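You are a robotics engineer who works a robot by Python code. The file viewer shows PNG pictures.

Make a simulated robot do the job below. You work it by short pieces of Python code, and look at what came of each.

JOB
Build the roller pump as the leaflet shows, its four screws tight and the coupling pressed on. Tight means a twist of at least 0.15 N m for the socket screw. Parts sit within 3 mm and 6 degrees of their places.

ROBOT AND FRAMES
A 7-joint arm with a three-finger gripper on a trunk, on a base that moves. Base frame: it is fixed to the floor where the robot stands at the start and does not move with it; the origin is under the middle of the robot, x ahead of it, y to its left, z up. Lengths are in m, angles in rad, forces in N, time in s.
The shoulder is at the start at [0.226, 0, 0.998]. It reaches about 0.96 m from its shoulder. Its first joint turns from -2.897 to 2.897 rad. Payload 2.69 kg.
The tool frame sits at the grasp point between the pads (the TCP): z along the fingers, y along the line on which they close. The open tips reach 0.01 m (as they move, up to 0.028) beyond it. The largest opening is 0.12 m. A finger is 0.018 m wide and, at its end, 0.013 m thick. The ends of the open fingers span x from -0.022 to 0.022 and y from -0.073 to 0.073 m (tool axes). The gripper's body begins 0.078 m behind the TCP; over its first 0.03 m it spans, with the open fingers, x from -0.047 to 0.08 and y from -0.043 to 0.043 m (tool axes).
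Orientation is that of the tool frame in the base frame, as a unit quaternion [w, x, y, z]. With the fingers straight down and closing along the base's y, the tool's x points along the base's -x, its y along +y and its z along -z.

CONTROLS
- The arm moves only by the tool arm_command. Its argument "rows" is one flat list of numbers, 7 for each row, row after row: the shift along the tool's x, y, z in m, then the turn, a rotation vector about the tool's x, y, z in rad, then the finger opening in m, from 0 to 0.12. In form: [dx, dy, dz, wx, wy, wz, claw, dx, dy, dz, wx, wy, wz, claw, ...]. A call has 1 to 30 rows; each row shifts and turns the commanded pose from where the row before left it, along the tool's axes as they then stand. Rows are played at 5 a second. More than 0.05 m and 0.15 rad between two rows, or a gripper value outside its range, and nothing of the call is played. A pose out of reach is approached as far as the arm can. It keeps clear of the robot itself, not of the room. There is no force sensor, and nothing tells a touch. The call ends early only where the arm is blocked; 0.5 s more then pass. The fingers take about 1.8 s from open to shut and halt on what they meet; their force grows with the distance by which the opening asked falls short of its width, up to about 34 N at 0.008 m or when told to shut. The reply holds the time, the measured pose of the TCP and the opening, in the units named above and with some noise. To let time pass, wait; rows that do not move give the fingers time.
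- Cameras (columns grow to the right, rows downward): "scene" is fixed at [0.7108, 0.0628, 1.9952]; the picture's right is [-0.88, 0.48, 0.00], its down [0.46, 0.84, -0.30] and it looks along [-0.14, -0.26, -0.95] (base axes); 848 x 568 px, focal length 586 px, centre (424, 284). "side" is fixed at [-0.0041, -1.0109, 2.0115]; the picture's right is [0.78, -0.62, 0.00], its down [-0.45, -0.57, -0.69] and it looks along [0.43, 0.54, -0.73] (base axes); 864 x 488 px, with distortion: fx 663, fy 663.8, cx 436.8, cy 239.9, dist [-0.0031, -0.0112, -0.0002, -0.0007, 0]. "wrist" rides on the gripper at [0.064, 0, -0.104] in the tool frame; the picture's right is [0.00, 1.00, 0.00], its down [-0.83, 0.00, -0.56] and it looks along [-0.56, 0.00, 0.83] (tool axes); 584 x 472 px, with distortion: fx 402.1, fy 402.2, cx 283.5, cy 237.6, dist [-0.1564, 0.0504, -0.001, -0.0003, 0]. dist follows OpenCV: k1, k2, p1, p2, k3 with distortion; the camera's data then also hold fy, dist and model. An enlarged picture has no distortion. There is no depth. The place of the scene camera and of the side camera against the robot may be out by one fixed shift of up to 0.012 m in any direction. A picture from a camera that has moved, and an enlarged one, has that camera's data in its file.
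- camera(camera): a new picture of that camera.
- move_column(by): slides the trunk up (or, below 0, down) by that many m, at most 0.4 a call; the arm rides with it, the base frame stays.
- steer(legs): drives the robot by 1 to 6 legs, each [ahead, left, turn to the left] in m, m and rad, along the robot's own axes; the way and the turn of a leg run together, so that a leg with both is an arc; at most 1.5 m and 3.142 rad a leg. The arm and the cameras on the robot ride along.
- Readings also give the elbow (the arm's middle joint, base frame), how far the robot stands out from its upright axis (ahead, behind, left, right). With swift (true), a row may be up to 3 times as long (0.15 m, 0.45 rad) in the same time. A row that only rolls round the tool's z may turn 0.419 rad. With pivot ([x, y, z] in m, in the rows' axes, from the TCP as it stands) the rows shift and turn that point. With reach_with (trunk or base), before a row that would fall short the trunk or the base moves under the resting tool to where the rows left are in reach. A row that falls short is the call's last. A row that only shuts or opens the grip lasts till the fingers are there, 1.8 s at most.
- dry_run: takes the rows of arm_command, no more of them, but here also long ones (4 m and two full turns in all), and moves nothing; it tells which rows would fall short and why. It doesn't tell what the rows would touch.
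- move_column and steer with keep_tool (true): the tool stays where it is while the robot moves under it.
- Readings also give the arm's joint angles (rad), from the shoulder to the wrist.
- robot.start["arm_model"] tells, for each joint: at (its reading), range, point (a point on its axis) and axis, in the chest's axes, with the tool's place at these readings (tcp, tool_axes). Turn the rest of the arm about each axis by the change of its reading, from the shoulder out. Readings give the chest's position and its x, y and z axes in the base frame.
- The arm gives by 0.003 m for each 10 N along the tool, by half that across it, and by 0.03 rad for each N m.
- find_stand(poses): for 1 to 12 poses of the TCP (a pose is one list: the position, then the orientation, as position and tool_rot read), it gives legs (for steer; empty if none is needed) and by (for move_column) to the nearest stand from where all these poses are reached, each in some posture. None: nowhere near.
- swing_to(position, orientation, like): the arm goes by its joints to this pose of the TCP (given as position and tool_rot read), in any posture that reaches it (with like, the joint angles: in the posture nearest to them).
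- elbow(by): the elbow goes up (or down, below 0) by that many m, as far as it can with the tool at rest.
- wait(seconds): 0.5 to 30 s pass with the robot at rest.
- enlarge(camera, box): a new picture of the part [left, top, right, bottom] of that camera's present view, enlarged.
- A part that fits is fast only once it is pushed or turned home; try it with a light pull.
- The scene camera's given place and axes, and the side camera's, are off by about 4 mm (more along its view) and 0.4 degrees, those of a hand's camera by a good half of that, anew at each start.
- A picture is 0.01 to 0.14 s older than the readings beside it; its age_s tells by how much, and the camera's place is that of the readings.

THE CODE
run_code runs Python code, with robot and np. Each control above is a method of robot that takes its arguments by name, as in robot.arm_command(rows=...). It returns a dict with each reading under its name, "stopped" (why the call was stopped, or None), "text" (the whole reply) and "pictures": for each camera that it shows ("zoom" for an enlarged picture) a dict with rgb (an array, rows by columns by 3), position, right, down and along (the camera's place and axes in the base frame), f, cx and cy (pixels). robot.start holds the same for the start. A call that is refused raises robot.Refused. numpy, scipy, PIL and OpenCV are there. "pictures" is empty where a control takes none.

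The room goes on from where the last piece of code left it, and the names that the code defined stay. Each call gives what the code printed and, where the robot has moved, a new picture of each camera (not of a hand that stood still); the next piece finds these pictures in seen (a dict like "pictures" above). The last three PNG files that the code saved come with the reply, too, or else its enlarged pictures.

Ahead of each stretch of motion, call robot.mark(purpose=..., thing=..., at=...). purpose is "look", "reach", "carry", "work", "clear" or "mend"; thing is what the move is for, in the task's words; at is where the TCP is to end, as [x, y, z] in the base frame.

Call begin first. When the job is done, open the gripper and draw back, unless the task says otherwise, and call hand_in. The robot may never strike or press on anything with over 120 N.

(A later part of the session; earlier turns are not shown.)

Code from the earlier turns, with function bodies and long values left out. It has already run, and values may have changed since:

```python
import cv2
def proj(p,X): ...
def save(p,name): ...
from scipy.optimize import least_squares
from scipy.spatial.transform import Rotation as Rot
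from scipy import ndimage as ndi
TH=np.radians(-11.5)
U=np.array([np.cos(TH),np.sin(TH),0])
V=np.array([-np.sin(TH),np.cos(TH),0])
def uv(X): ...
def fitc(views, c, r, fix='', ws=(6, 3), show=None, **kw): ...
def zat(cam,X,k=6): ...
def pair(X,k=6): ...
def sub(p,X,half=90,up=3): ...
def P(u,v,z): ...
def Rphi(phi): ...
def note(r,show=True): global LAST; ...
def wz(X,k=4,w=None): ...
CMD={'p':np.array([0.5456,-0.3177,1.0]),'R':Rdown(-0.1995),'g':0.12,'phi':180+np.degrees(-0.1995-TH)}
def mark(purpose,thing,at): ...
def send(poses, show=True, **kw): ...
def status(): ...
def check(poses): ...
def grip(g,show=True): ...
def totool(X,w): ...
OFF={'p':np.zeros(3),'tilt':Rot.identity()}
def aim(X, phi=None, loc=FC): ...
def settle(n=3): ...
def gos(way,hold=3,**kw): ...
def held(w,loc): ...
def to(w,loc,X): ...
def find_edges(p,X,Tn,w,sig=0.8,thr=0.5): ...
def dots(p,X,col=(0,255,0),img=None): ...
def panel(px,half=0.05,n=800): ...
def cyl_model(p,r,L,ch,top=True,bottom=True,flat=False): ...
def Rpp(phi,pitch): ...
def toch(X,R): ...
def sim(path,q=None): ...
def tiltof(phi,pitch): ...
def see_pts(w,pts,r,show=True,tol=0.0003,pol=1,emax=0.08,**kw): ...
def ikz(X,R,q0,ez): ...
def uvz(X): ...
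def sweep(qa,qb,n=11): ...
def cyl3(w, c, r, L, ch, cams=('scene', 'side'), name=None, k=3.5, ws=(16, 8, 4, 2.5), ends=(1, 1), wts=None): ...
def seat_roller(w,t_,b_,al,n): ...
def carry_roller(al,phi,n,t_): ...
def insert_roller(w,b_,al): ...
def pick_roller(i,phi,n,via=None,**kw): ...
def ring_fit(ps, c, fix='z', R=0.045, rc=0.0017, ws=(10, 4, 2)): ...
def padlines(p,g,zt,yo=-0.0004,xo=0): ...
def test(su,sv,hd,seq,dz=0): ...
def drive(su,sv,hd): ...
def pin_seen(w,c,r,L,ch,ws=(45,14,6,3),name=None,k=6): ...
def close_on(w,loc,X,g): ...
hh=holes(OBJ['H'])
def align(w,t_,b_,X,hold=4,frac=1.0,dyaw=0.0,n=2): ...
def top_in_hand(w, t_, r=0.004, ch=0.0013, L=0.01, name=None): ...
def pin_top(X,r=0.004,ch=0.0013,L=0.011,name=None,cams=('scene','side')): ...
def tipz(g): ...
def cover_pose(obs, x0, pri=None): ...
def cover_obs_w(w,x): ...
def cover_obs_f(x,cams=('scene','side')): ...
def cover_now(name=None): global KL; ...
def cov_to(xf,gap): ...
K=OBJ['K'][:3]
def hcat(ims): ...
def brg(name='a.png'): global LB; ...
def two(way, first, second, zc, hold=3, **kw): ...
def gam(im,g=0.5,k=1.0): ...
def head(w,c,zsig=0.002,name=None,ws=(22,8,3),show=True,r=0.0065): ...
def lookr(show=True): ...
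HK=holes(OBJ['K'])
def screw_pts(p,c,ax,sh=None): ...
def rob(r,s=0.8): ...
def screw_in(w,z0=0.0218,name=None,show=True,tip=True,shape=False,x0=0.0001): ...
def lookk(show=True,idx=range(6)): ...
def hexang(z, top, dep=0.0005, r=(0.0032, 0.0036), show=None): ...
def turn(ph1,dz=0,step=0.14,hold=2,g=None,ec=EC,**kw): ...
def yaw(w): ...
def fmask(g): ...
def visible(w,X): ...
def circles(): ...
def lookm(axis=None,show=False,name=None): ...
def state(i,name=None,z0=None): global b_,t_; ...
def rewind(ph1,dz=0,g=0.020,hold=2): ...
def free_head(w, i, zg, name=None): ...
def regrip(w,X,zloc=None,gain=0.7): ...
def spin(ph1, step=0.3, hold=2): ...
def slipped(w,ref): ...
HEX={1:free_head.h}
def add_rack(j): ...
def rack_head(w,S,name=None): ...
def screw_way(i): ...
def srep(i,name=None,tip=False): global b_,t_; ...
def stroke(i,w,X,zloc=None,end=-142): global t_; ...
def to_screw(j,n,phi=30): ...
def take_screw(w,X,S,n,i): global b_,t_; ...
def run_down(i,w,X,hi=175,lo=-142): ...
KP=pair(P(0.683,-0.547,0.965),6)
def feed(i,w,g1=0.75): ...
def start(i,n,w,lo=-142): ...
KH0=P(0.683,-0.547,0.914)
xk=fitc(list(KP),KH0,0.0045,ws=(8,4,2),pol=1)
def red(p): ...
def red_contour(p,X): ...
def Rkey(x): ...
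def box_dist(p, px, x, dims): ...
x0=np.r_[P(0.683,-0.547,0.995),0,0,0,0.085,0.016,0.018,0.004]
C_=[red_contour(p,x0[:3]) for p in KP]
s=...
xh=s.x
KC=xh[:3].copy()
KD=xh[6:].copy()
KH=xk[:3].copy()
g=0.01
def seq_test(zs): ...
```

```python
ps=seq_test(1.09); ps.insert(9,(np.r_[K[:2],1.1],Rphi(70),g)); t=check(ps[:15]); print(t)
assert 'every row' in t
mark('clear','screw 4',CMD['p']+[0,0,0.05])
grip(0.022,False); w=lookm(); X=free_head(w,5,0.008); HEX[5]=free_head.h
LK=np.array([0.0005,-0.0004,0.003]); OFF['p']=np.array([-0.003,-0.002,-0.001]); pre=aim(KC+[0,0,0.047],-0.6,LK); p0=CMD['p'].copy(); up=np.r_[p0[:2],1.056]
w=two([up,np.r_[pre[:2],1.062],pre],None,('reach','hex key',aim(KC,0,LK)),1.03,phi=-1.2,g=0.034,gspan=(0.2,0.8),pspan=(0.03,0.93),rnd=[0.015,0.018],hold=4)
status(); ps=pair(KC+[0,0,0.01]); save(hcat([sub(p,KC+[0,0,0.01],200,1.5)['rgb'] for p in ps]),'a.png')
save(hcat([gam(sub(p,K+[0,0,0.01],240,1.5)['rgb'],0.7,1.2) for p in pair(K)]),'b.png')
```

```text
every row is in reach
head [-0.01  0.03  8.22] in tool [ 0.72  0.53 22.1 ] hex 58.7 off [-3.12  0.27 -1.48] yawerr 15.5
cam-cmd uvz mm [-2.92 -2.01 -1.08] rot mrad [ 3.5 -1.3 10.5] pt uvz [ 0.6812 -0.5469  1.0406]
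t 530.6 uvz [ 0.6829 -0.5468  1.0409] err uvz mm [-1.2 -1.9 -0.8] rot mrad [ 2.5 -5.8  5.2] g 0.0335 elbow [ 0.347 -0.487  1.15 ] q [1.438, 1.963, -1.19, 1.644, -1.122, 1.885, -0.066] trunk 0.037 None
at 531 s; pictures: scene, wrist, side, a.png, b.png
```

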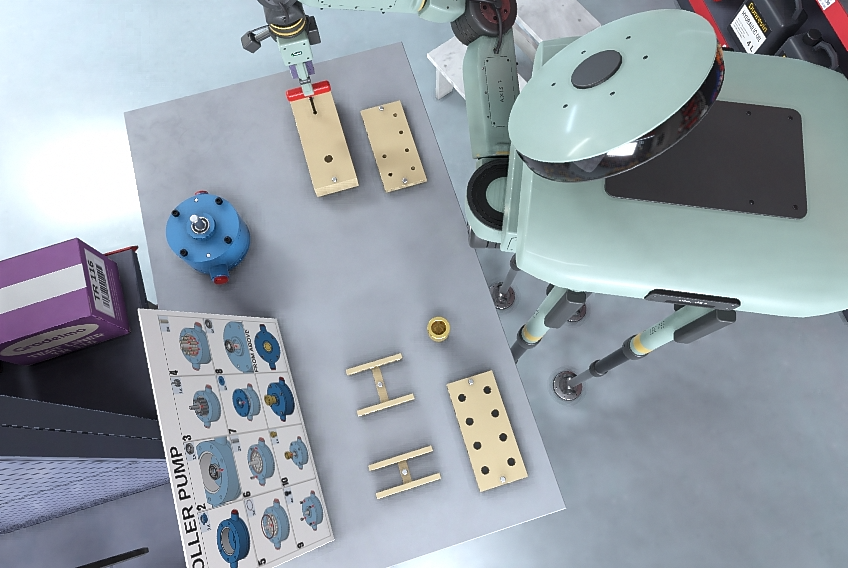

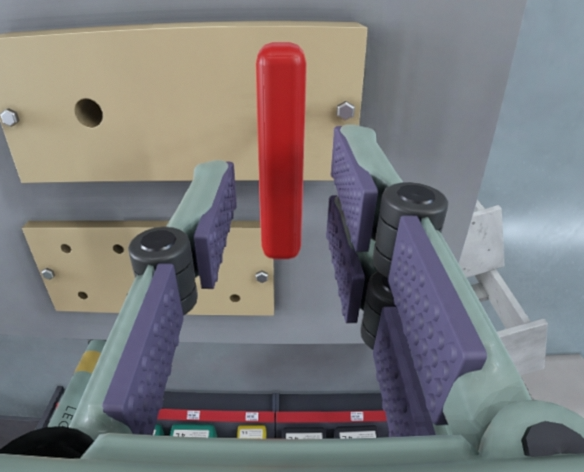

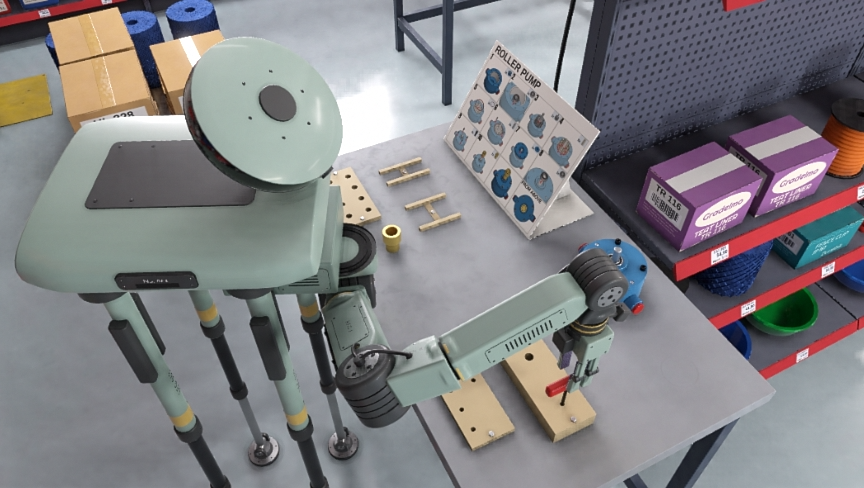

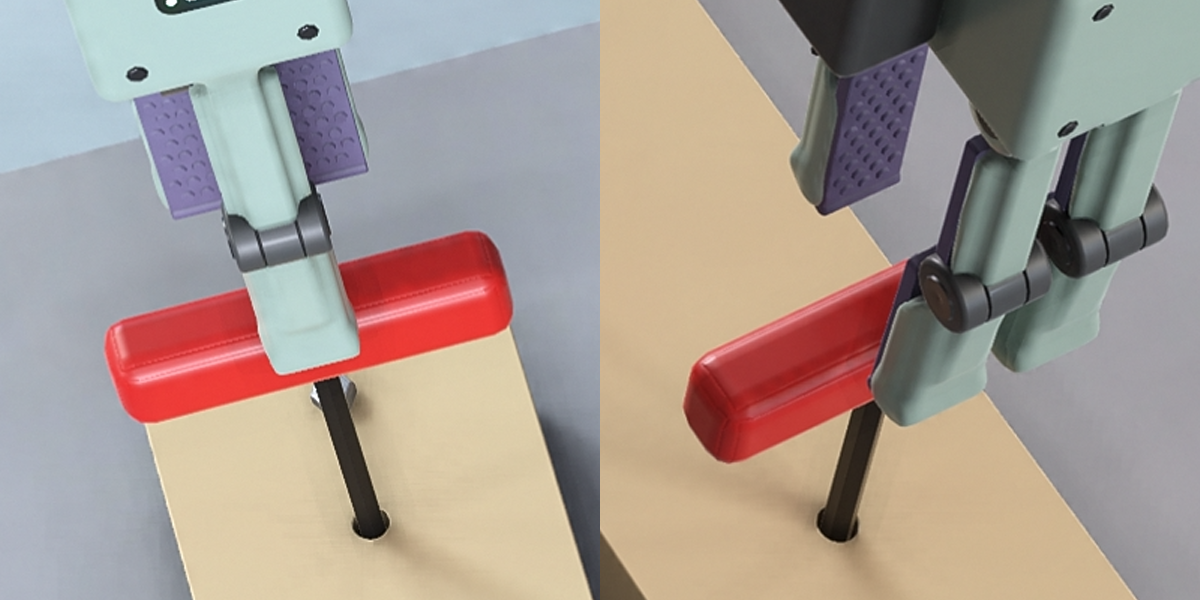

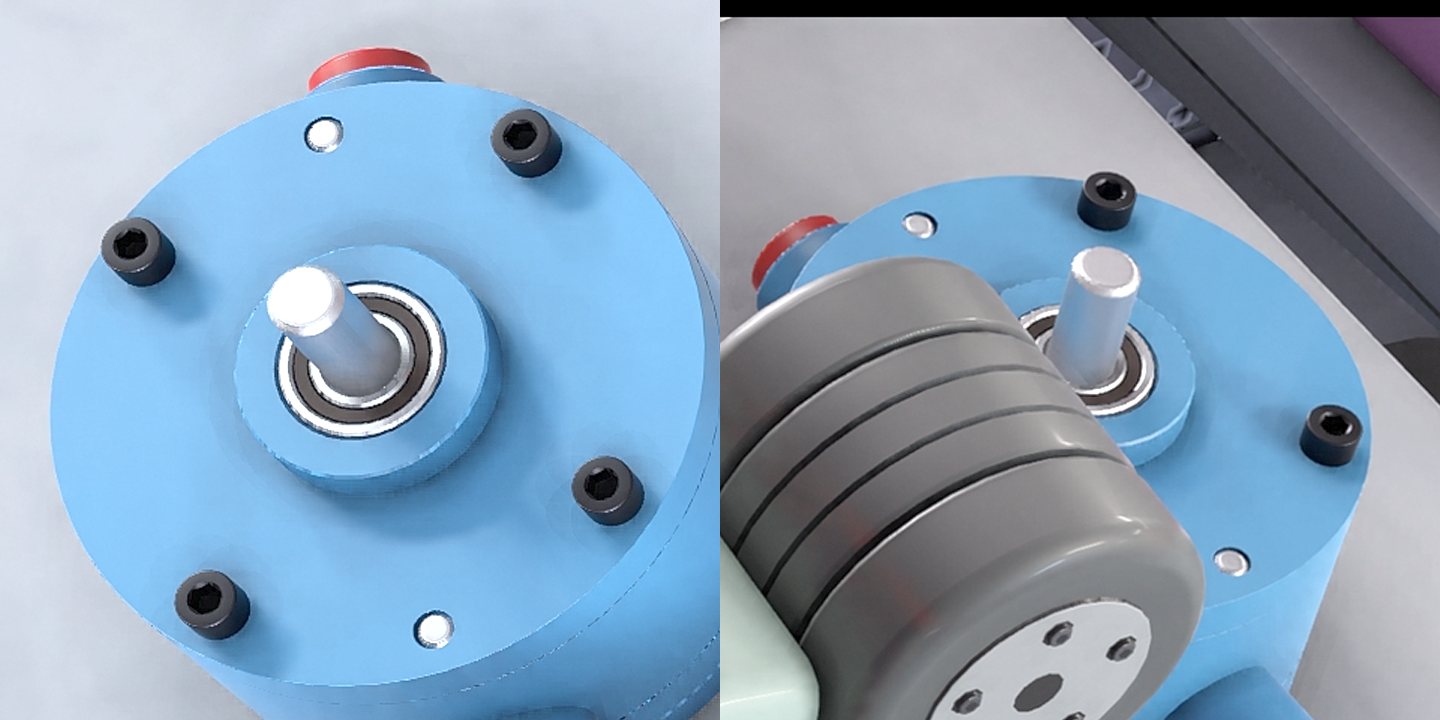

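```python
def handle_w(w,x0,name=None,pri=(0.003,0.003,0.001),tsig=0.004,ymax=None):
    z=wz(x0[:3],1.5,w); c=red_contour(z,x0[:3]); h,wd=z['rgb'].shape[:2]; c=c[(c[:,0]>2)&(c[:,0]<wd-3)&(c[:,1]>2)&(c[:,1]<h-3)]
    # keep outline points that do not border on the pads
    b=cv2.dilate(((z['rgb'][...,2].astype(int)-z['rgb'][...,1]>12)&(red(z)<20)).astype(np.uint8),np.ones((7,7))); c=c[b[np.round(c[:,1]).astype(int),np.round(c[:,0]).astype(int)]==0]
    s=least_squares(lambda x:np.r_[rob(box_dist(z,c,x,KD)/0.00015,1.0)*0.5,(x[:3]-x0[:3])/pri,(x[4:6]-x0[4:6])/tsig],x0[:6],x_scale=1e-3); x=s.x
    R=w['Rt'].T@Rkey(x); print('handle in tool',np.round(1000*totool(x[:3],w),2),'yaw-hand',round((np.degrees(x[3])-yaw(w)+180)%360-180,2),'axis slope',np.round(-1000*R[:2,2],1),'med',round(float(np.median(np.abs(s.fun))),2),len(c))
    if name:
        im=z['rgb'].copy()
        for q in c: cv2.circle(im,(int(q[0]),int(q[1])),1,(0,255,0),-1)
        save(im,name)
    return x
xw=handle_w(w,xh,'a.png'); print(np.round(np.r_[uv(xw[:3]),xw[2]],4),yaw(w))
HT=K[2]+0.0079
def hex_fixed(i,cam='scene',show=False):
    c=np.r_[hh[i][:2],HT]; p=sub(zat(cam,c),c,40,5); img=p['rgb'].astype(np.float32).mean(2); a=np.radians(np.arange(0,360,3.)); best=0
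    vals=0
    for rr in np.linspace(0.0031,0.0035,4):
        q=proj(p,c-[0,0,0.0004]+rr*(np.cos(a)[:,None]*U+np.sin(a)[:,None]*V)); vals=vals+ndi.map_coordinates(img,[q[:,1],q[:,0]],order=1)/4
    v=np.log(vals+6); v=v-ndi.uniform_filter1d(v,20,mode='wrap'); cc=np.sum(v*np.exp(6j*a)); hex_fixed.p=p
    return round(np.degrees(np.angle(cc))/6%60,1),round(abs(cc)/np.sum(np.abs(v)),2)
ims=[]
for i in (1,4,2,5):
    print(i,HEX.get(i),hex_fixed(i),end=' '); ims.append(gam(hex_fixed.p['rgb'],0.5,2)); print(hex_fixed(i,'side'))
save(hcat(ims),'b.png')
```

```text
handle in tool [ 0.87 -1.19 49.89] yaw-hand -0.12 axis slope [-2.  -1.5] med 0.21 344
[ 0.6822 -0.5456  0.9907] -0.5997013477073109
1 17.578455140426055 (np.float64(17.6), np.float64(0.64)) (np.float64(30.5), np.float64(0.34))
4 39.77735722288574 (np.float64(35.8), np.float64(0.61)) (np.float64(35.9), np.float64(0.61))
2 None (np.float64(36.1), np.float64(0.58)) (np.float64(3.5), np.float64(0.38))
5 58.659557412256575 (np.float64(58.1), np.float64(0.61)) (np.float64(3.1), np.float64(0.5))
at 531 s; pictures: a.png, b.png
```

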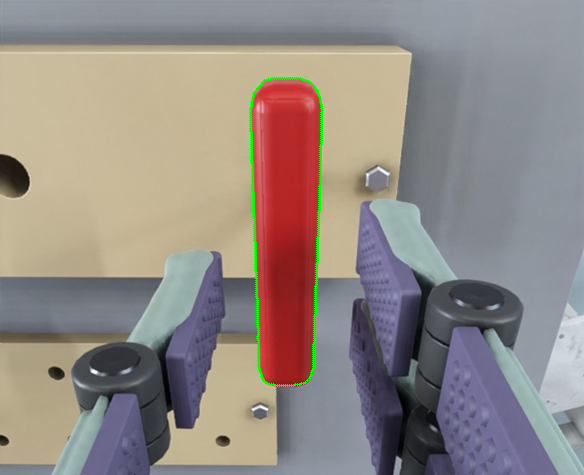

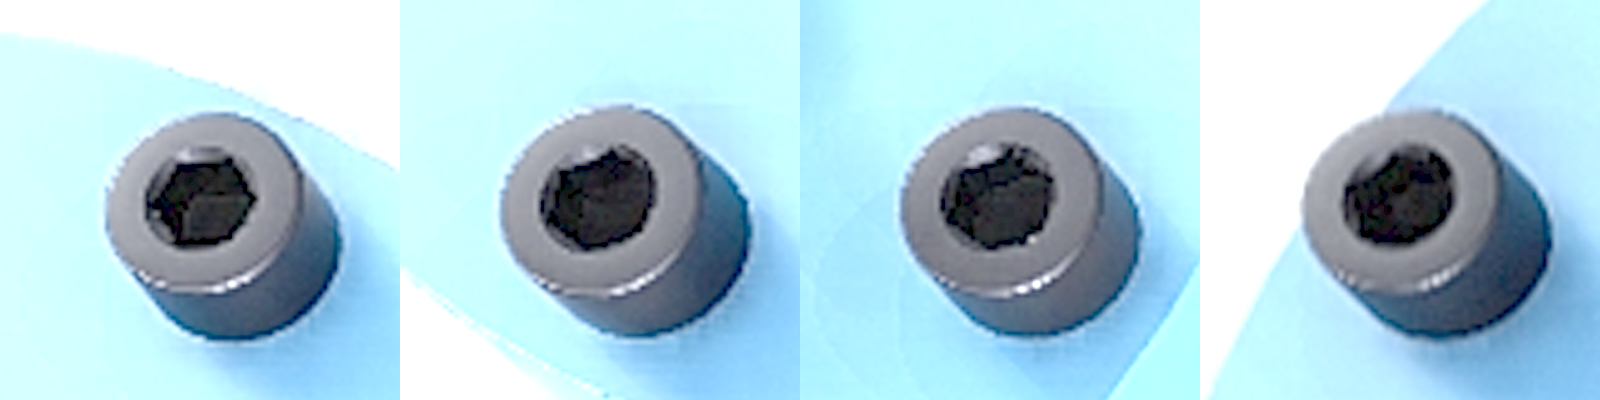

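```python
HEX={1:17.6,4:37.3,2:37.0,5:58.5}
t=to(w,LK,xw[:3]); t[:2]=CMD['p'][:2]+0.7*(t-CMD['p'])[:2]
w=gos([t],hold=3,g=0.028,vmax=0.018)
xw=handle_w(w,np.r_[held(w,LK),xw[3:6]],'a.png'); status()
```

```text
cam-cmd uvz mm [-2.38 -3.44 -1.23] rot mrad [ 2.  -3.3 10.8] pt uvz [ 0.6821 -0.5477  0.9936]
handle in tool [ 0.86 -1.21  2.95] yaw-hand -0.02 axis slope [-6.1 -2.5] med 0.19 456
t 532.1 uvz [ 0.6823 -0.5471  0.995 ] err uvz mm [-2.2 -2.8  0.2] rot mrad [ 2.5 -5.8  5.2] g 0.029 elbow [ 0.342 -0.495  1.128] q [1.461, 1.902, -1.241, 1.737, -1.175, 1.817, -0.04] trunk 0.037 None
at 532 s; pictures: scene, wrist, side, a.png
```

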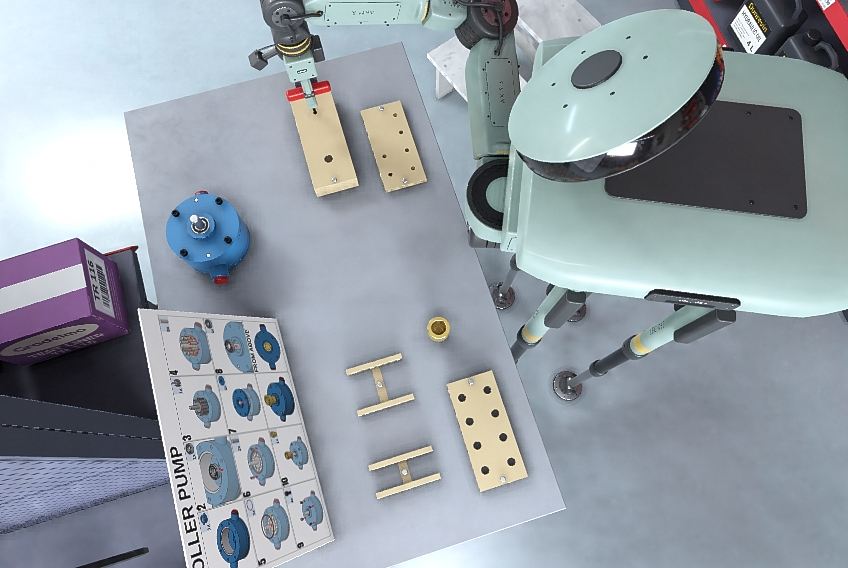

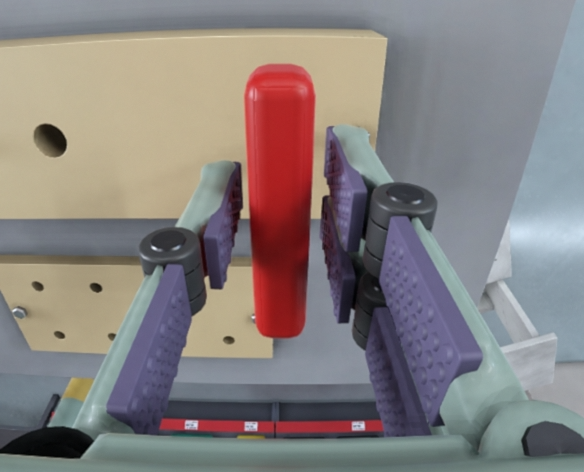

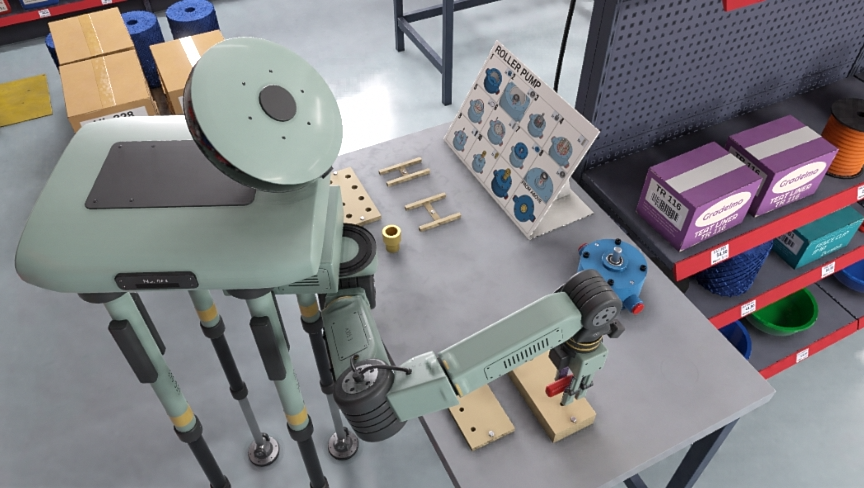

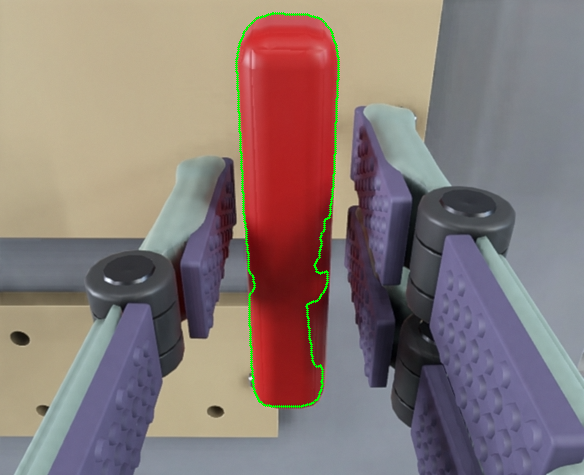

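```python
t=to(w,np.array([0.0006,-0.0004,0.003]),xw[:3]); t[:2]=CMD['p'][:2]+0.7*(t-CMD['p'])[:2]; t[2]=CMD['p'][2]
send([(t,CMD['R'],CMD['g'])],False); grip(0.006,False); settle(1); print('grip',LAST['grip_width']); KEYCMD=CMD['p'].copy()
mark('carry','hex key',np.r_[hh[1][:2],1.076])
w=gos([CMD['p']+[0,0,0.05]],hold=2,vmax=0.009)
xw=handle_w(w,np.r_[held(w,LK),xw[3:6]],'a.png'); status()
T0=xw[:3]-[0,0,0.105]; ps=pair(T0); save(hcat([gam(sub(p,T0,130,3)['rgb'],0.7,1.2) for p in ps]),'b.png')
```

```text
grip 0.0177
cam-cmd uvz mm [-3.03 -3.74 -2.01] rot mrad [ 3. -3. 10.] pt uvz [ 0.6816 -0.5474  1.0428]
handle in tool [ 0.68 -0.71  2.92] yaw-hand -0.31 axis slope [-7.1 -0.3] med 0.38 469
t 536.0 uvz [ 0.6848 -0.5471  1.043 ] err uvz mm [ 0.2 -3.4 -1.8] rot mrad [ 2.5 -5.8  7.2] g 0.0177 elbow [ 0.349 -0.488  1.151] q [1.435, 1.967, -1.189, 1.641, -1.121, 1.888, -0.066] trunk 0.037 None
at 536 s; pictures: scene, wrist, side, a.png, b.png
```

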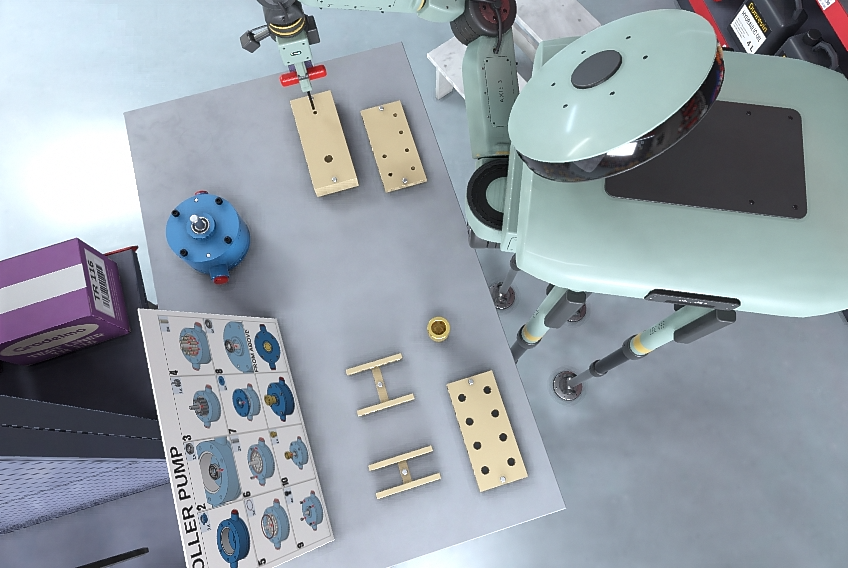

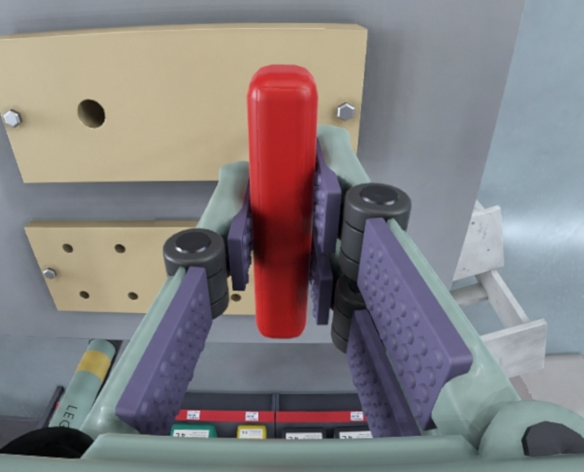

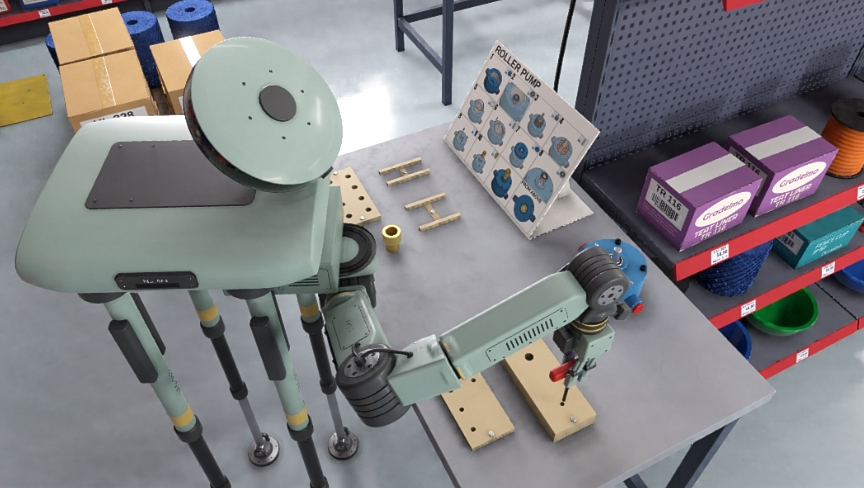

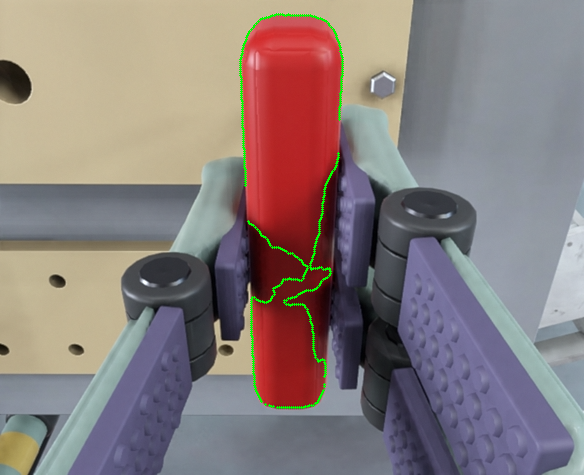

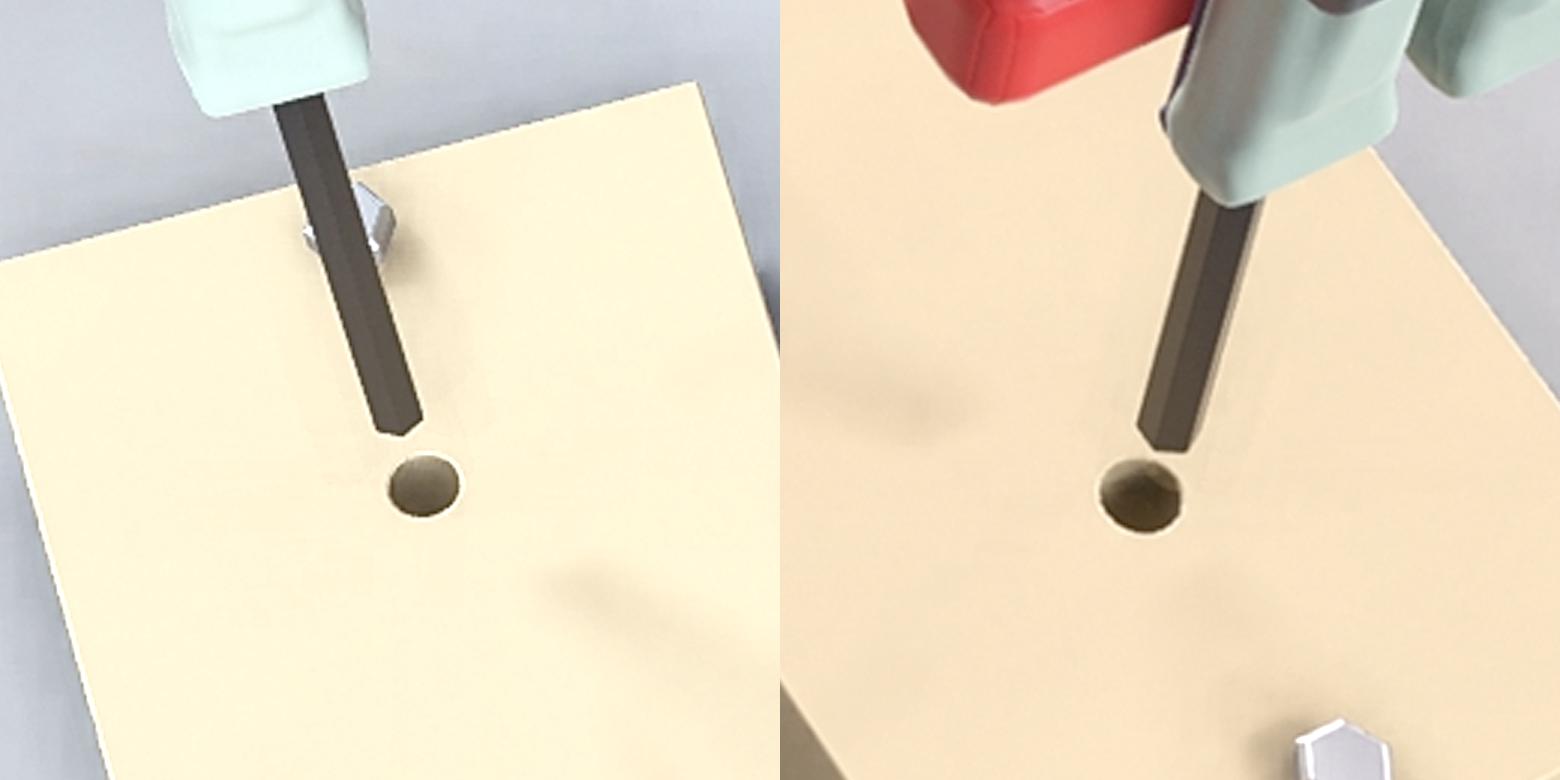

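```python
AF=0.0058
def key_pts(p,x,yw,af,top=0.06,bot=0.0008,tip=True):
    R=(Rot.from_rotvec([x[3],x[4],0])*Rot.from_euler('z',TH+np.radians(yw))).as_matrix(); ax=R[:,2]; c=np.array(x[:3])
    a=np.radians(30+60*np.arange(6)); C=(np.stack([np.cos(a),np.sin(a),0*a],1)*af/np.sqrt(3))@R.T
    d=p['position']-c; d-=ax*(d@ax); e1=d/np.linalg.norm(d); e2=np.cross(ax,e1); X=[];Tn=[]
    for k in (np.argmax(C@e2),np.argmin(C@e2)):
        for s in np.linspace(bot,top,30): X.append(c+C[k]+ax*s); Tn.append(ax)
    if tip:
        for k in range(6):
            m=(C[k]+C[(k+1)%6])/2
            if m@e1/np.linalg.norm(m)>0.35:
                for s in np.linspace(0.2,0.8,6): X.append(c+C[k]+(C[(k+1)%6]-C[k])*s); Tn.append((C[(k+1)%6]-C[k])/np.linalg.norm(C[k]))
    return np.array(X),np.array(Tn)
def key_fit(x0,yw,name=None,ws=(16,7,3),fit_af=False,tip=True,bot=0.0008,top=0.055,pri=(0.003,0.003,0.003,0.02,0.02),cams=('scene','side')):
    ps=[sub(zat(cn,x0[:3]+[0,0,0.02]),x0[:3]+[0,0,0.025],100,3) for cn in cams]; x=np.r_[x0[:5],AF]; pri=np.array(pri)
    for p in ps: p['rgb']=gam(p['rgb'],0.8,1.1)
    for w_ in ws:
        E=[find_edges(p,*key_pts(p,x,yw,x[5],top,bot,tip),w_,sig=1.8,thr=0.3) for p in ps]; N=[len(e[0]) for e in E]
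        def res(y):
            r=[]
            for p,(e,n,ok),m in zip(ps,E,N):
                X=key_pts(p,y,yw,y[5],top,bot,tip)[0]
                r.append(rob(np.sum((proj(p,X[:m] if len(X)>=m else np.r_[X,X[-1:].repeat(m-len(X),0)])-e)*n,1)[ok],0.8 if w_<10 else 2.5))
            return np.r_[np.concatenate(r),(y[:5]-x0[:5])/pri,(y[5]-AF)/(0.001 if fit_af else 0.00001)]
        s=least_squares(res,x,x_scale=1e-3); x=s.x
    key_fit.inl=[int((np.abs(np.sum((proj(p,key_pts(p,x,yw,x[5],top,bot,tip)[0][:len(e)])-e[:len(key_pts(p,x,yw,x[5],top,bot,tip)[0])])*n[:len(key_pts(p,x,yw,x[5],top,bot,tip)[0])],1))<1.2).sum()) for p,(e,n,ok) in zip(ps,E)]
    if name: save(hcat([dots(p,key_pts(p,x,yw,x[5],top,bot,tip)[0]) for p in ps]),name)
    return x
xk=key_fit(np.r_[KH[:2],0.929,0,0],yaw(w)-0.2,'a.png',fit_af=True,ws=(24,10,4,3)); print('tip',np.round(np.r_[uv(xk[:3]),xk[2]],4),'lean(top towards u,v) mrad',np.round(1000*uv(np.array([xk[4],-xk[3],0])),1),'AF',xk[5],key_fit.inl)
print('tip in tool',np.round(1000*totool(xk[:3],w),2),'axis in tool',np.round(1000*w['Rt'].T@-np.array([xk[4],-xk[3],1]),1))
```

```text
tip [ 0.6825 -0.5477  0.9289] lean(top towards u,v) mrad [ 0.5 22.5] AF 0.005667612755161392 [72, 47]
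tip in tool [  0.55   0.62 113.89] axis in tool [ -3.2  25.5 999.9]
at 536 s; pictures: a.png
```

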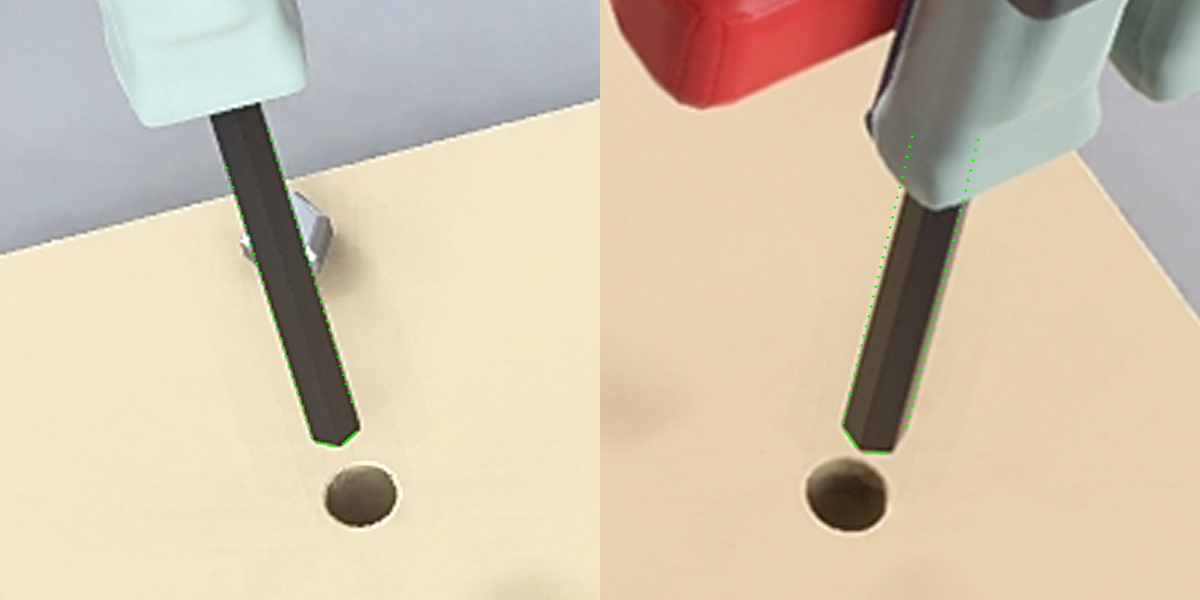

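```python
AF=0.0057; LKH=np.array([0.0007,-0.0007,0.0029])
def key_pts(p,x,yw,af,top=0.06,bot=0.0008,tip=True,sel=None):
    R=(Rot.from_rotvec([x[3],x[4],0])*Rot.from_euler('z',TH+np.radians(yw))).as_matrix(); ax=R[:,2]; c=np.array(x[:3])
    a=np.radians(30+60*np.arange(6)); C=(np.stack([np.cos(a),np.sin(a),0*a],1)*af/np.sqrt(3))@R.T
    if sel is None:
        d=p['position']-c; d-=ax*(d@ax); e1=d/np.linalg.norm(d); e2=np.cross(ax,e1); ed=[]
        for sg in (1,-1):
            k=np.argmax(sg*C@e2); nb=max(((k+1)%6,(k-1)%6),key=lambda j:C[j]@e1); wd=abs((C[k]-C[nb])@e2)
            if not 0.00012<wd<0.0009: ed.append(k)
        if not ed: ed=[np.argmax(C@e2),np.argmin(C@e2)]
        sel=(ed,[k for k in range(6) if tip and (C[k]+C[(k+1)%6])@e1/af>0.45])
    X=[];Tn=[]
    for k in sel[0]:
        for s in np.linspace(bot,top,30): X.append(c+C[k]+ax*s); Tn.append(ax)
    for k in sel[1]:
        for s in np.linspace(0.2,0.8,7): X.append(c+C[k]+(C[(k+1)%6]-C[k])*s); Tn.append((C[(k+1)%6]-C[k])/np.linalg.norm(C[k]))
    return np.array(X),np.array(Tn),sel
def key_fit(tip0,top0,yw,name=None,ws=(16,7,3),tip=True,bot=0.0008,top=0.04,psig=(0.002,0.002,0.002),hsig=0.0005,cams=('scene','side')):
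    a=(top0-tip0)/np.linalg.norm(top0-tip0); x=np.r_[tip0,-a[1],a[0]]; L=np.linalg.norm(top0-tip0)
    ps=[sub(zat(cn,tip0+[0,0,0.012]),tip0+[0,0,0.012],70,3) for cn in cams]
    for p in ps: p['rgb']=gam(p['rgb'],0.7,1.15)
    sels=[key_pts(p,x,yw,AF,top,bot,tip)[2] for p in ps]; M=lambda p,y,s_: key_pts(p,y,yw,AF,top,bot,tip,s_)[:2]
    for w_ in ws:
        E=[find_edges(p,*M(p,x,s_),w_,sig=1.8,thr=0.3) for p,s_ in zip(ps,sels)]
        dd=lambda y:[np.sum((proj(p,M(p,y,s_)[0])-e)*n,1)[ok] for p,s_,(e,n,ok) in zip(ps,sels,E)]
        s=least_squares(lambda y:np.r_[rob(np.concatenate(dd(y)),0.8 if w_<10 else 2.5),(y[:3]-tip0)/psig,(y[:2]+L*np.array([y[4],-y[3]])-top0[:2])/(hsig/4)],x,x_scale=1e-3); x=s.x
    key_fit.inl=[(int((np.abs(d)<1.2).sum()),len(e[0])) for d,e in zip(dd(x),E)]; key_fit.ims=[dots(p,M(p,x,s_)[0]) for p,s_ in zip(ps,sels)]
    if name: save(hcat([cv2.resize(i,None,fx=1.5,fy=1.5) for i in key_fit.ims]),name)
    return x
xk=key_fit(xk[:3],held(w,LKH),yaw(w)-0.2,'a.png',ws=(8,4,3)); print('tip',np.round(np.r_[uv(xk[:3]),xk[2]],4),'lean',np.round(1000*uv(np.array([xk[4],-xk[3],0])),1),key_fit.inl)
LT=totool(xk[:3],w); print('tip in tool',np.round(1000*LT,2))
```

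```text
tip [ 0.6824 -0.5477  0.9289] lean [1.3 7.5] [(73, 74), (44, 44)]
tip in tool [  0.5    0.59 113.9 ]
at 536 s; pictures: a.png
```

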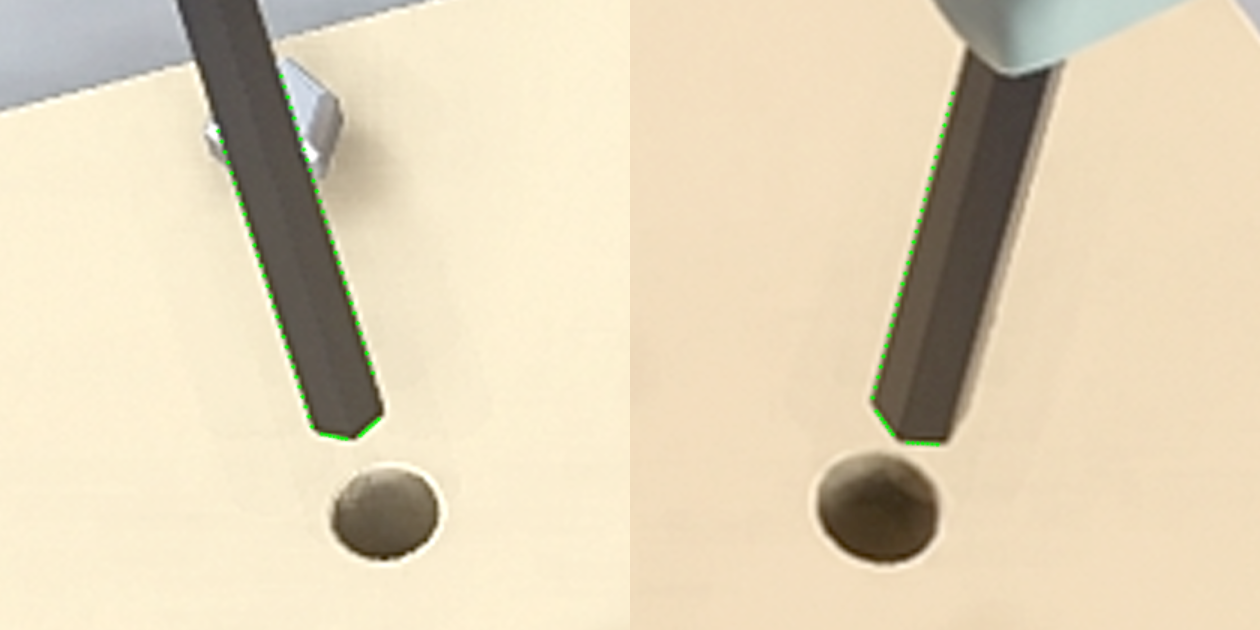

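```python
_fmask=fmask
def fmask(g):
    out=_fmask(g)
    if HOLD=='key': out.append(np.array([[x,y,z] for x in (-0.047,0.048) for y in (-0.0115,0.0105) for z in (-0.01,0.016)]))
    return out
HOLD='key'
def sock(i): return np.r_[hh[i][:2],SZ[i]]
SZ={1:K[2]+0.0078,4:K[2]+0.0083,2:K[2]+0.0083,5:K[2]+0.0082}
def krep(i,name='a.png',tip=True,upd=True,bot=0.0008):
    global LT
    w=lookm(); yw=yaw(w)+KY; x=key_fit(held(w,LT),held(w,LKH),yw,name,tip=tip,bot=bot,psig=(0.002,0.002,0.002 if tip else 0.00005),ws=(12,6,3)); d=x[:3]-sock(i); dw=held(w,LT)-sock(i)
    print('tip-socket fixed',np.round(1000*np.r_[uv(d),d[2]],2),'wrist',np.round(1000*np.r_[uv(dw),dw[2]],2),'in tool',np.round(1000*totool(x[:3],w),2),'lean',np.round(1000*uv(np.array([x[4],-x[3],0])),1),key_fit.inl,'key-hex',round((yw-HEX[i]+30)%60-30,2),'yawerr',round(np.radians((yaw(w)-CMD['phi']+180)%360-180)*1000,1),'off',np.round(1000*np.r_[uv(OFF['p']),OFF['p'][2]],2),'sd',np.round(1000*lookm.sd[[0,1,2,5]],2))
    if upd and tip: LT=totool(x[:3],w)
    return w,x
KY=-0.2
OFF['p']=np.array([-0.003,-0.001,-0.0015]); ph=HEX[1]-KY-0.65; pre=aim(sock(1)+[0,0,0.006],ph,LT); p0=CMD['p'].copy()
gos([np.r_[p0[:2],pre[2]+0.015],pre+[0,0,0.015],pre],phi=ph,rnd=[0.04,0.014],vmax=0.036,hold=4)
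w,xk=krep(1); status()
```

```text
cam-cmd uvz mm [-4.05 -0.72 -1.55] rot mrad [ 4.6  0.5 11.9] pt uvz [ 0.9075 -0.3788  1.0849]
tip-socket fixed [-2.07  0.65  5.19] wrist [-1.56  0.46  4.95] in tool [  0.07   0.26 113.67] lean [2.6 5. ] [(34, 44), (39, 44)] key-hex 0.12 yawerr 13.5 off [-4.26 -1.71 -2.55] sd [0.19 0.19 0.13 0.79]
t 539.5 uvz [ 0.9087 -0.3789  1.0848] err uvz mm [-2.8 -0.9 -1.7] rot mrad [ 6.8 -2.4  7.4] g 0.0177 elbow [ 0.579 -0.433  1.177] q [0.689, 2.066, -1.318, 1.246, -1.147, 1.937, -0.044] trunk 0.037 None
at 540 s; pictures: scene, wrist, side, a.png
```

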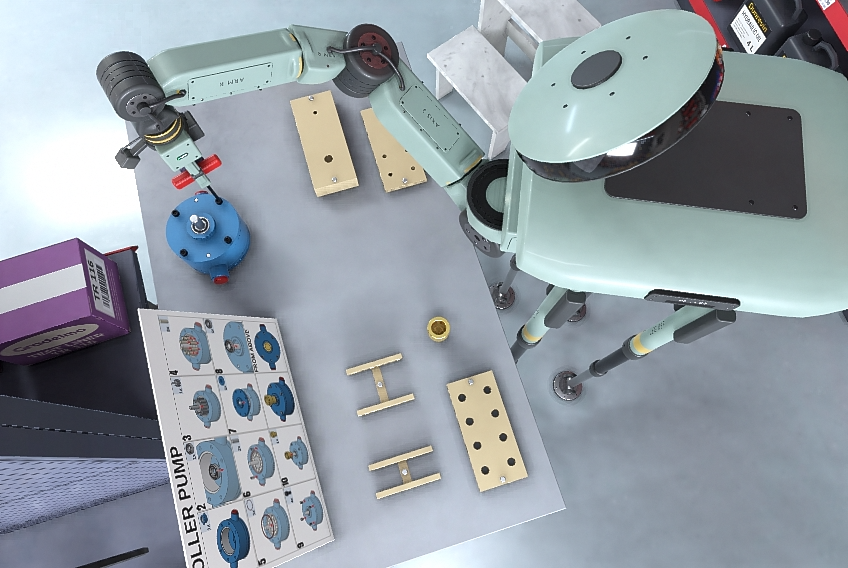

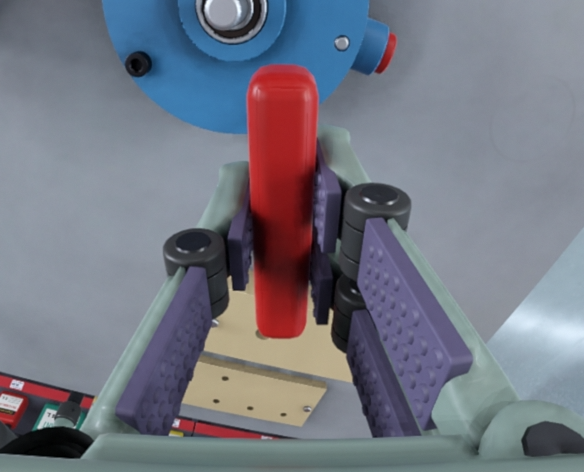

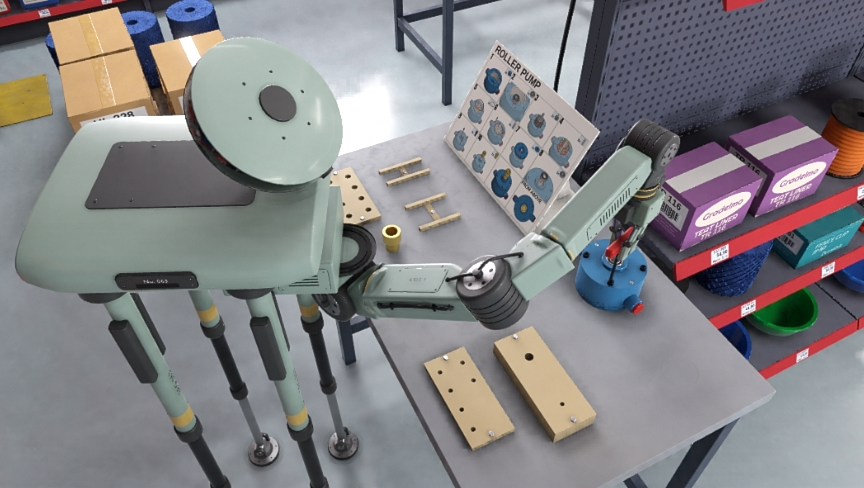

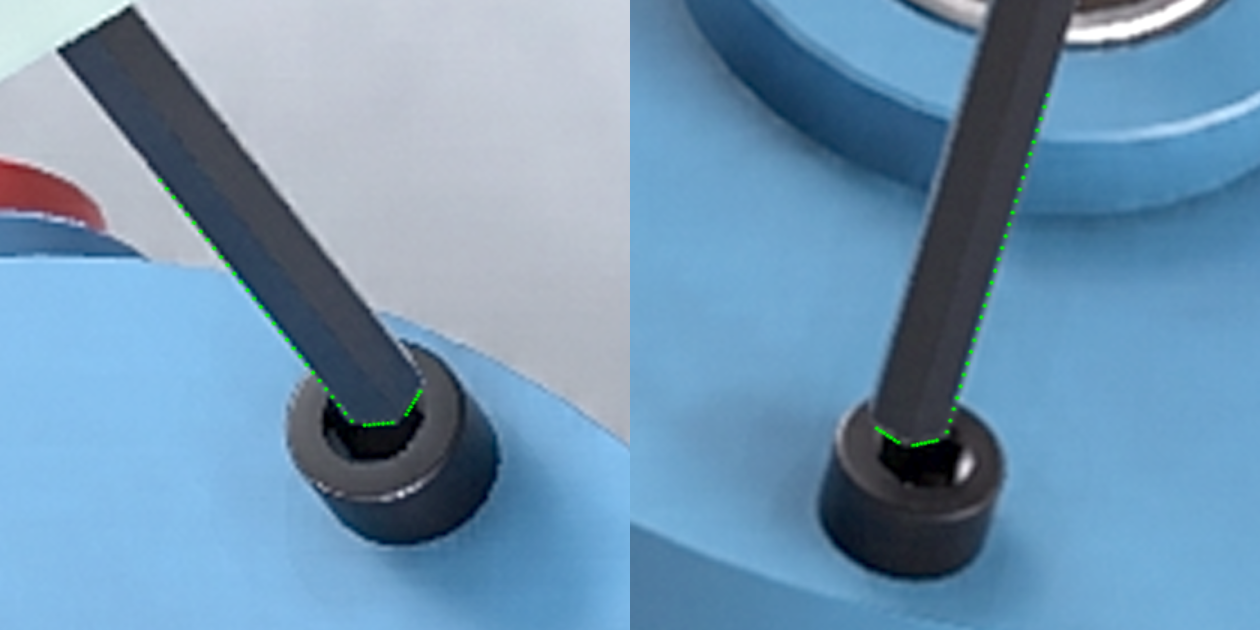

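```python
def head_fixed(i,cams=('scene','side')):
    c=sock(i); ps=[sub(zat(cn,c),c,40,4) for cn in cams]; ms=[cyl_model(p,0.00648,0.008,0.0003,bottom=False) for p in ps]; x=c.copy()
    for w_ in (8,4):
        E=[find_edges(p,*m(np.r_[x,0,0]),w_,sig=2,thr=0.3) for p,m in zip(ps,ms)]
        s=least_squares(lambda y:np.r_[rob(np.concatenate([np.sum((proj(p,m(np.r_[y,0,0])[0])-e)*n,1)[ok] for p,m,(e,n,ok) in zip(ps,ms,E)])),(y[2]-c[2])/0.0003],x,x_scale=1e-3); x=s.x
    print(i,np.round(1000*np.r_[uv(x-c),x[2]-K[2]],2),int((np.abs(s.fun)<1).sum())); return x
for i in (1,2,4,5): head_fixed(i)
def kto(i,x,h,gain=0.75):
    d=sock(i)+[0,0,h]-x[:3]; d[:2]*=gain; return CMD['p']+d
t=kto(1,xk,0.0012,0.8); gos([t+[0,0,0.0015],t],hold=3,vmax=0.003,rnd=0.001); w,xk=krep(1)
```

```text
1 [-0.12  0.11  7.86] 118
2 [-0.12  0.15  8.18] 127
4 [-0.   -0.05  7.8 ] 92
5 [-0.18  0.14  8.24] 143
cam-cmd uvz mm [-4.43 -2.36 -0.87] rot mrad [ 5.1  0.5 12.5] pt uvz [ 0.9087 -0.3809  1.0816]
tip-socket fixed [-0.36 -0.87  1.48] wrist [-0.35 -0.9   1.32] in tool [  0.07   0.23 113.5 ] lean [3.4 5.2] [(43, 44), (39, 44)] key-hex 0.14 yawerr 13.8 off [-4.18 -2.76 -2.43] sd [0.18 0.18 0.13 0.79]
at 541 s; pictures: scene, wrist, side, a.png
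```

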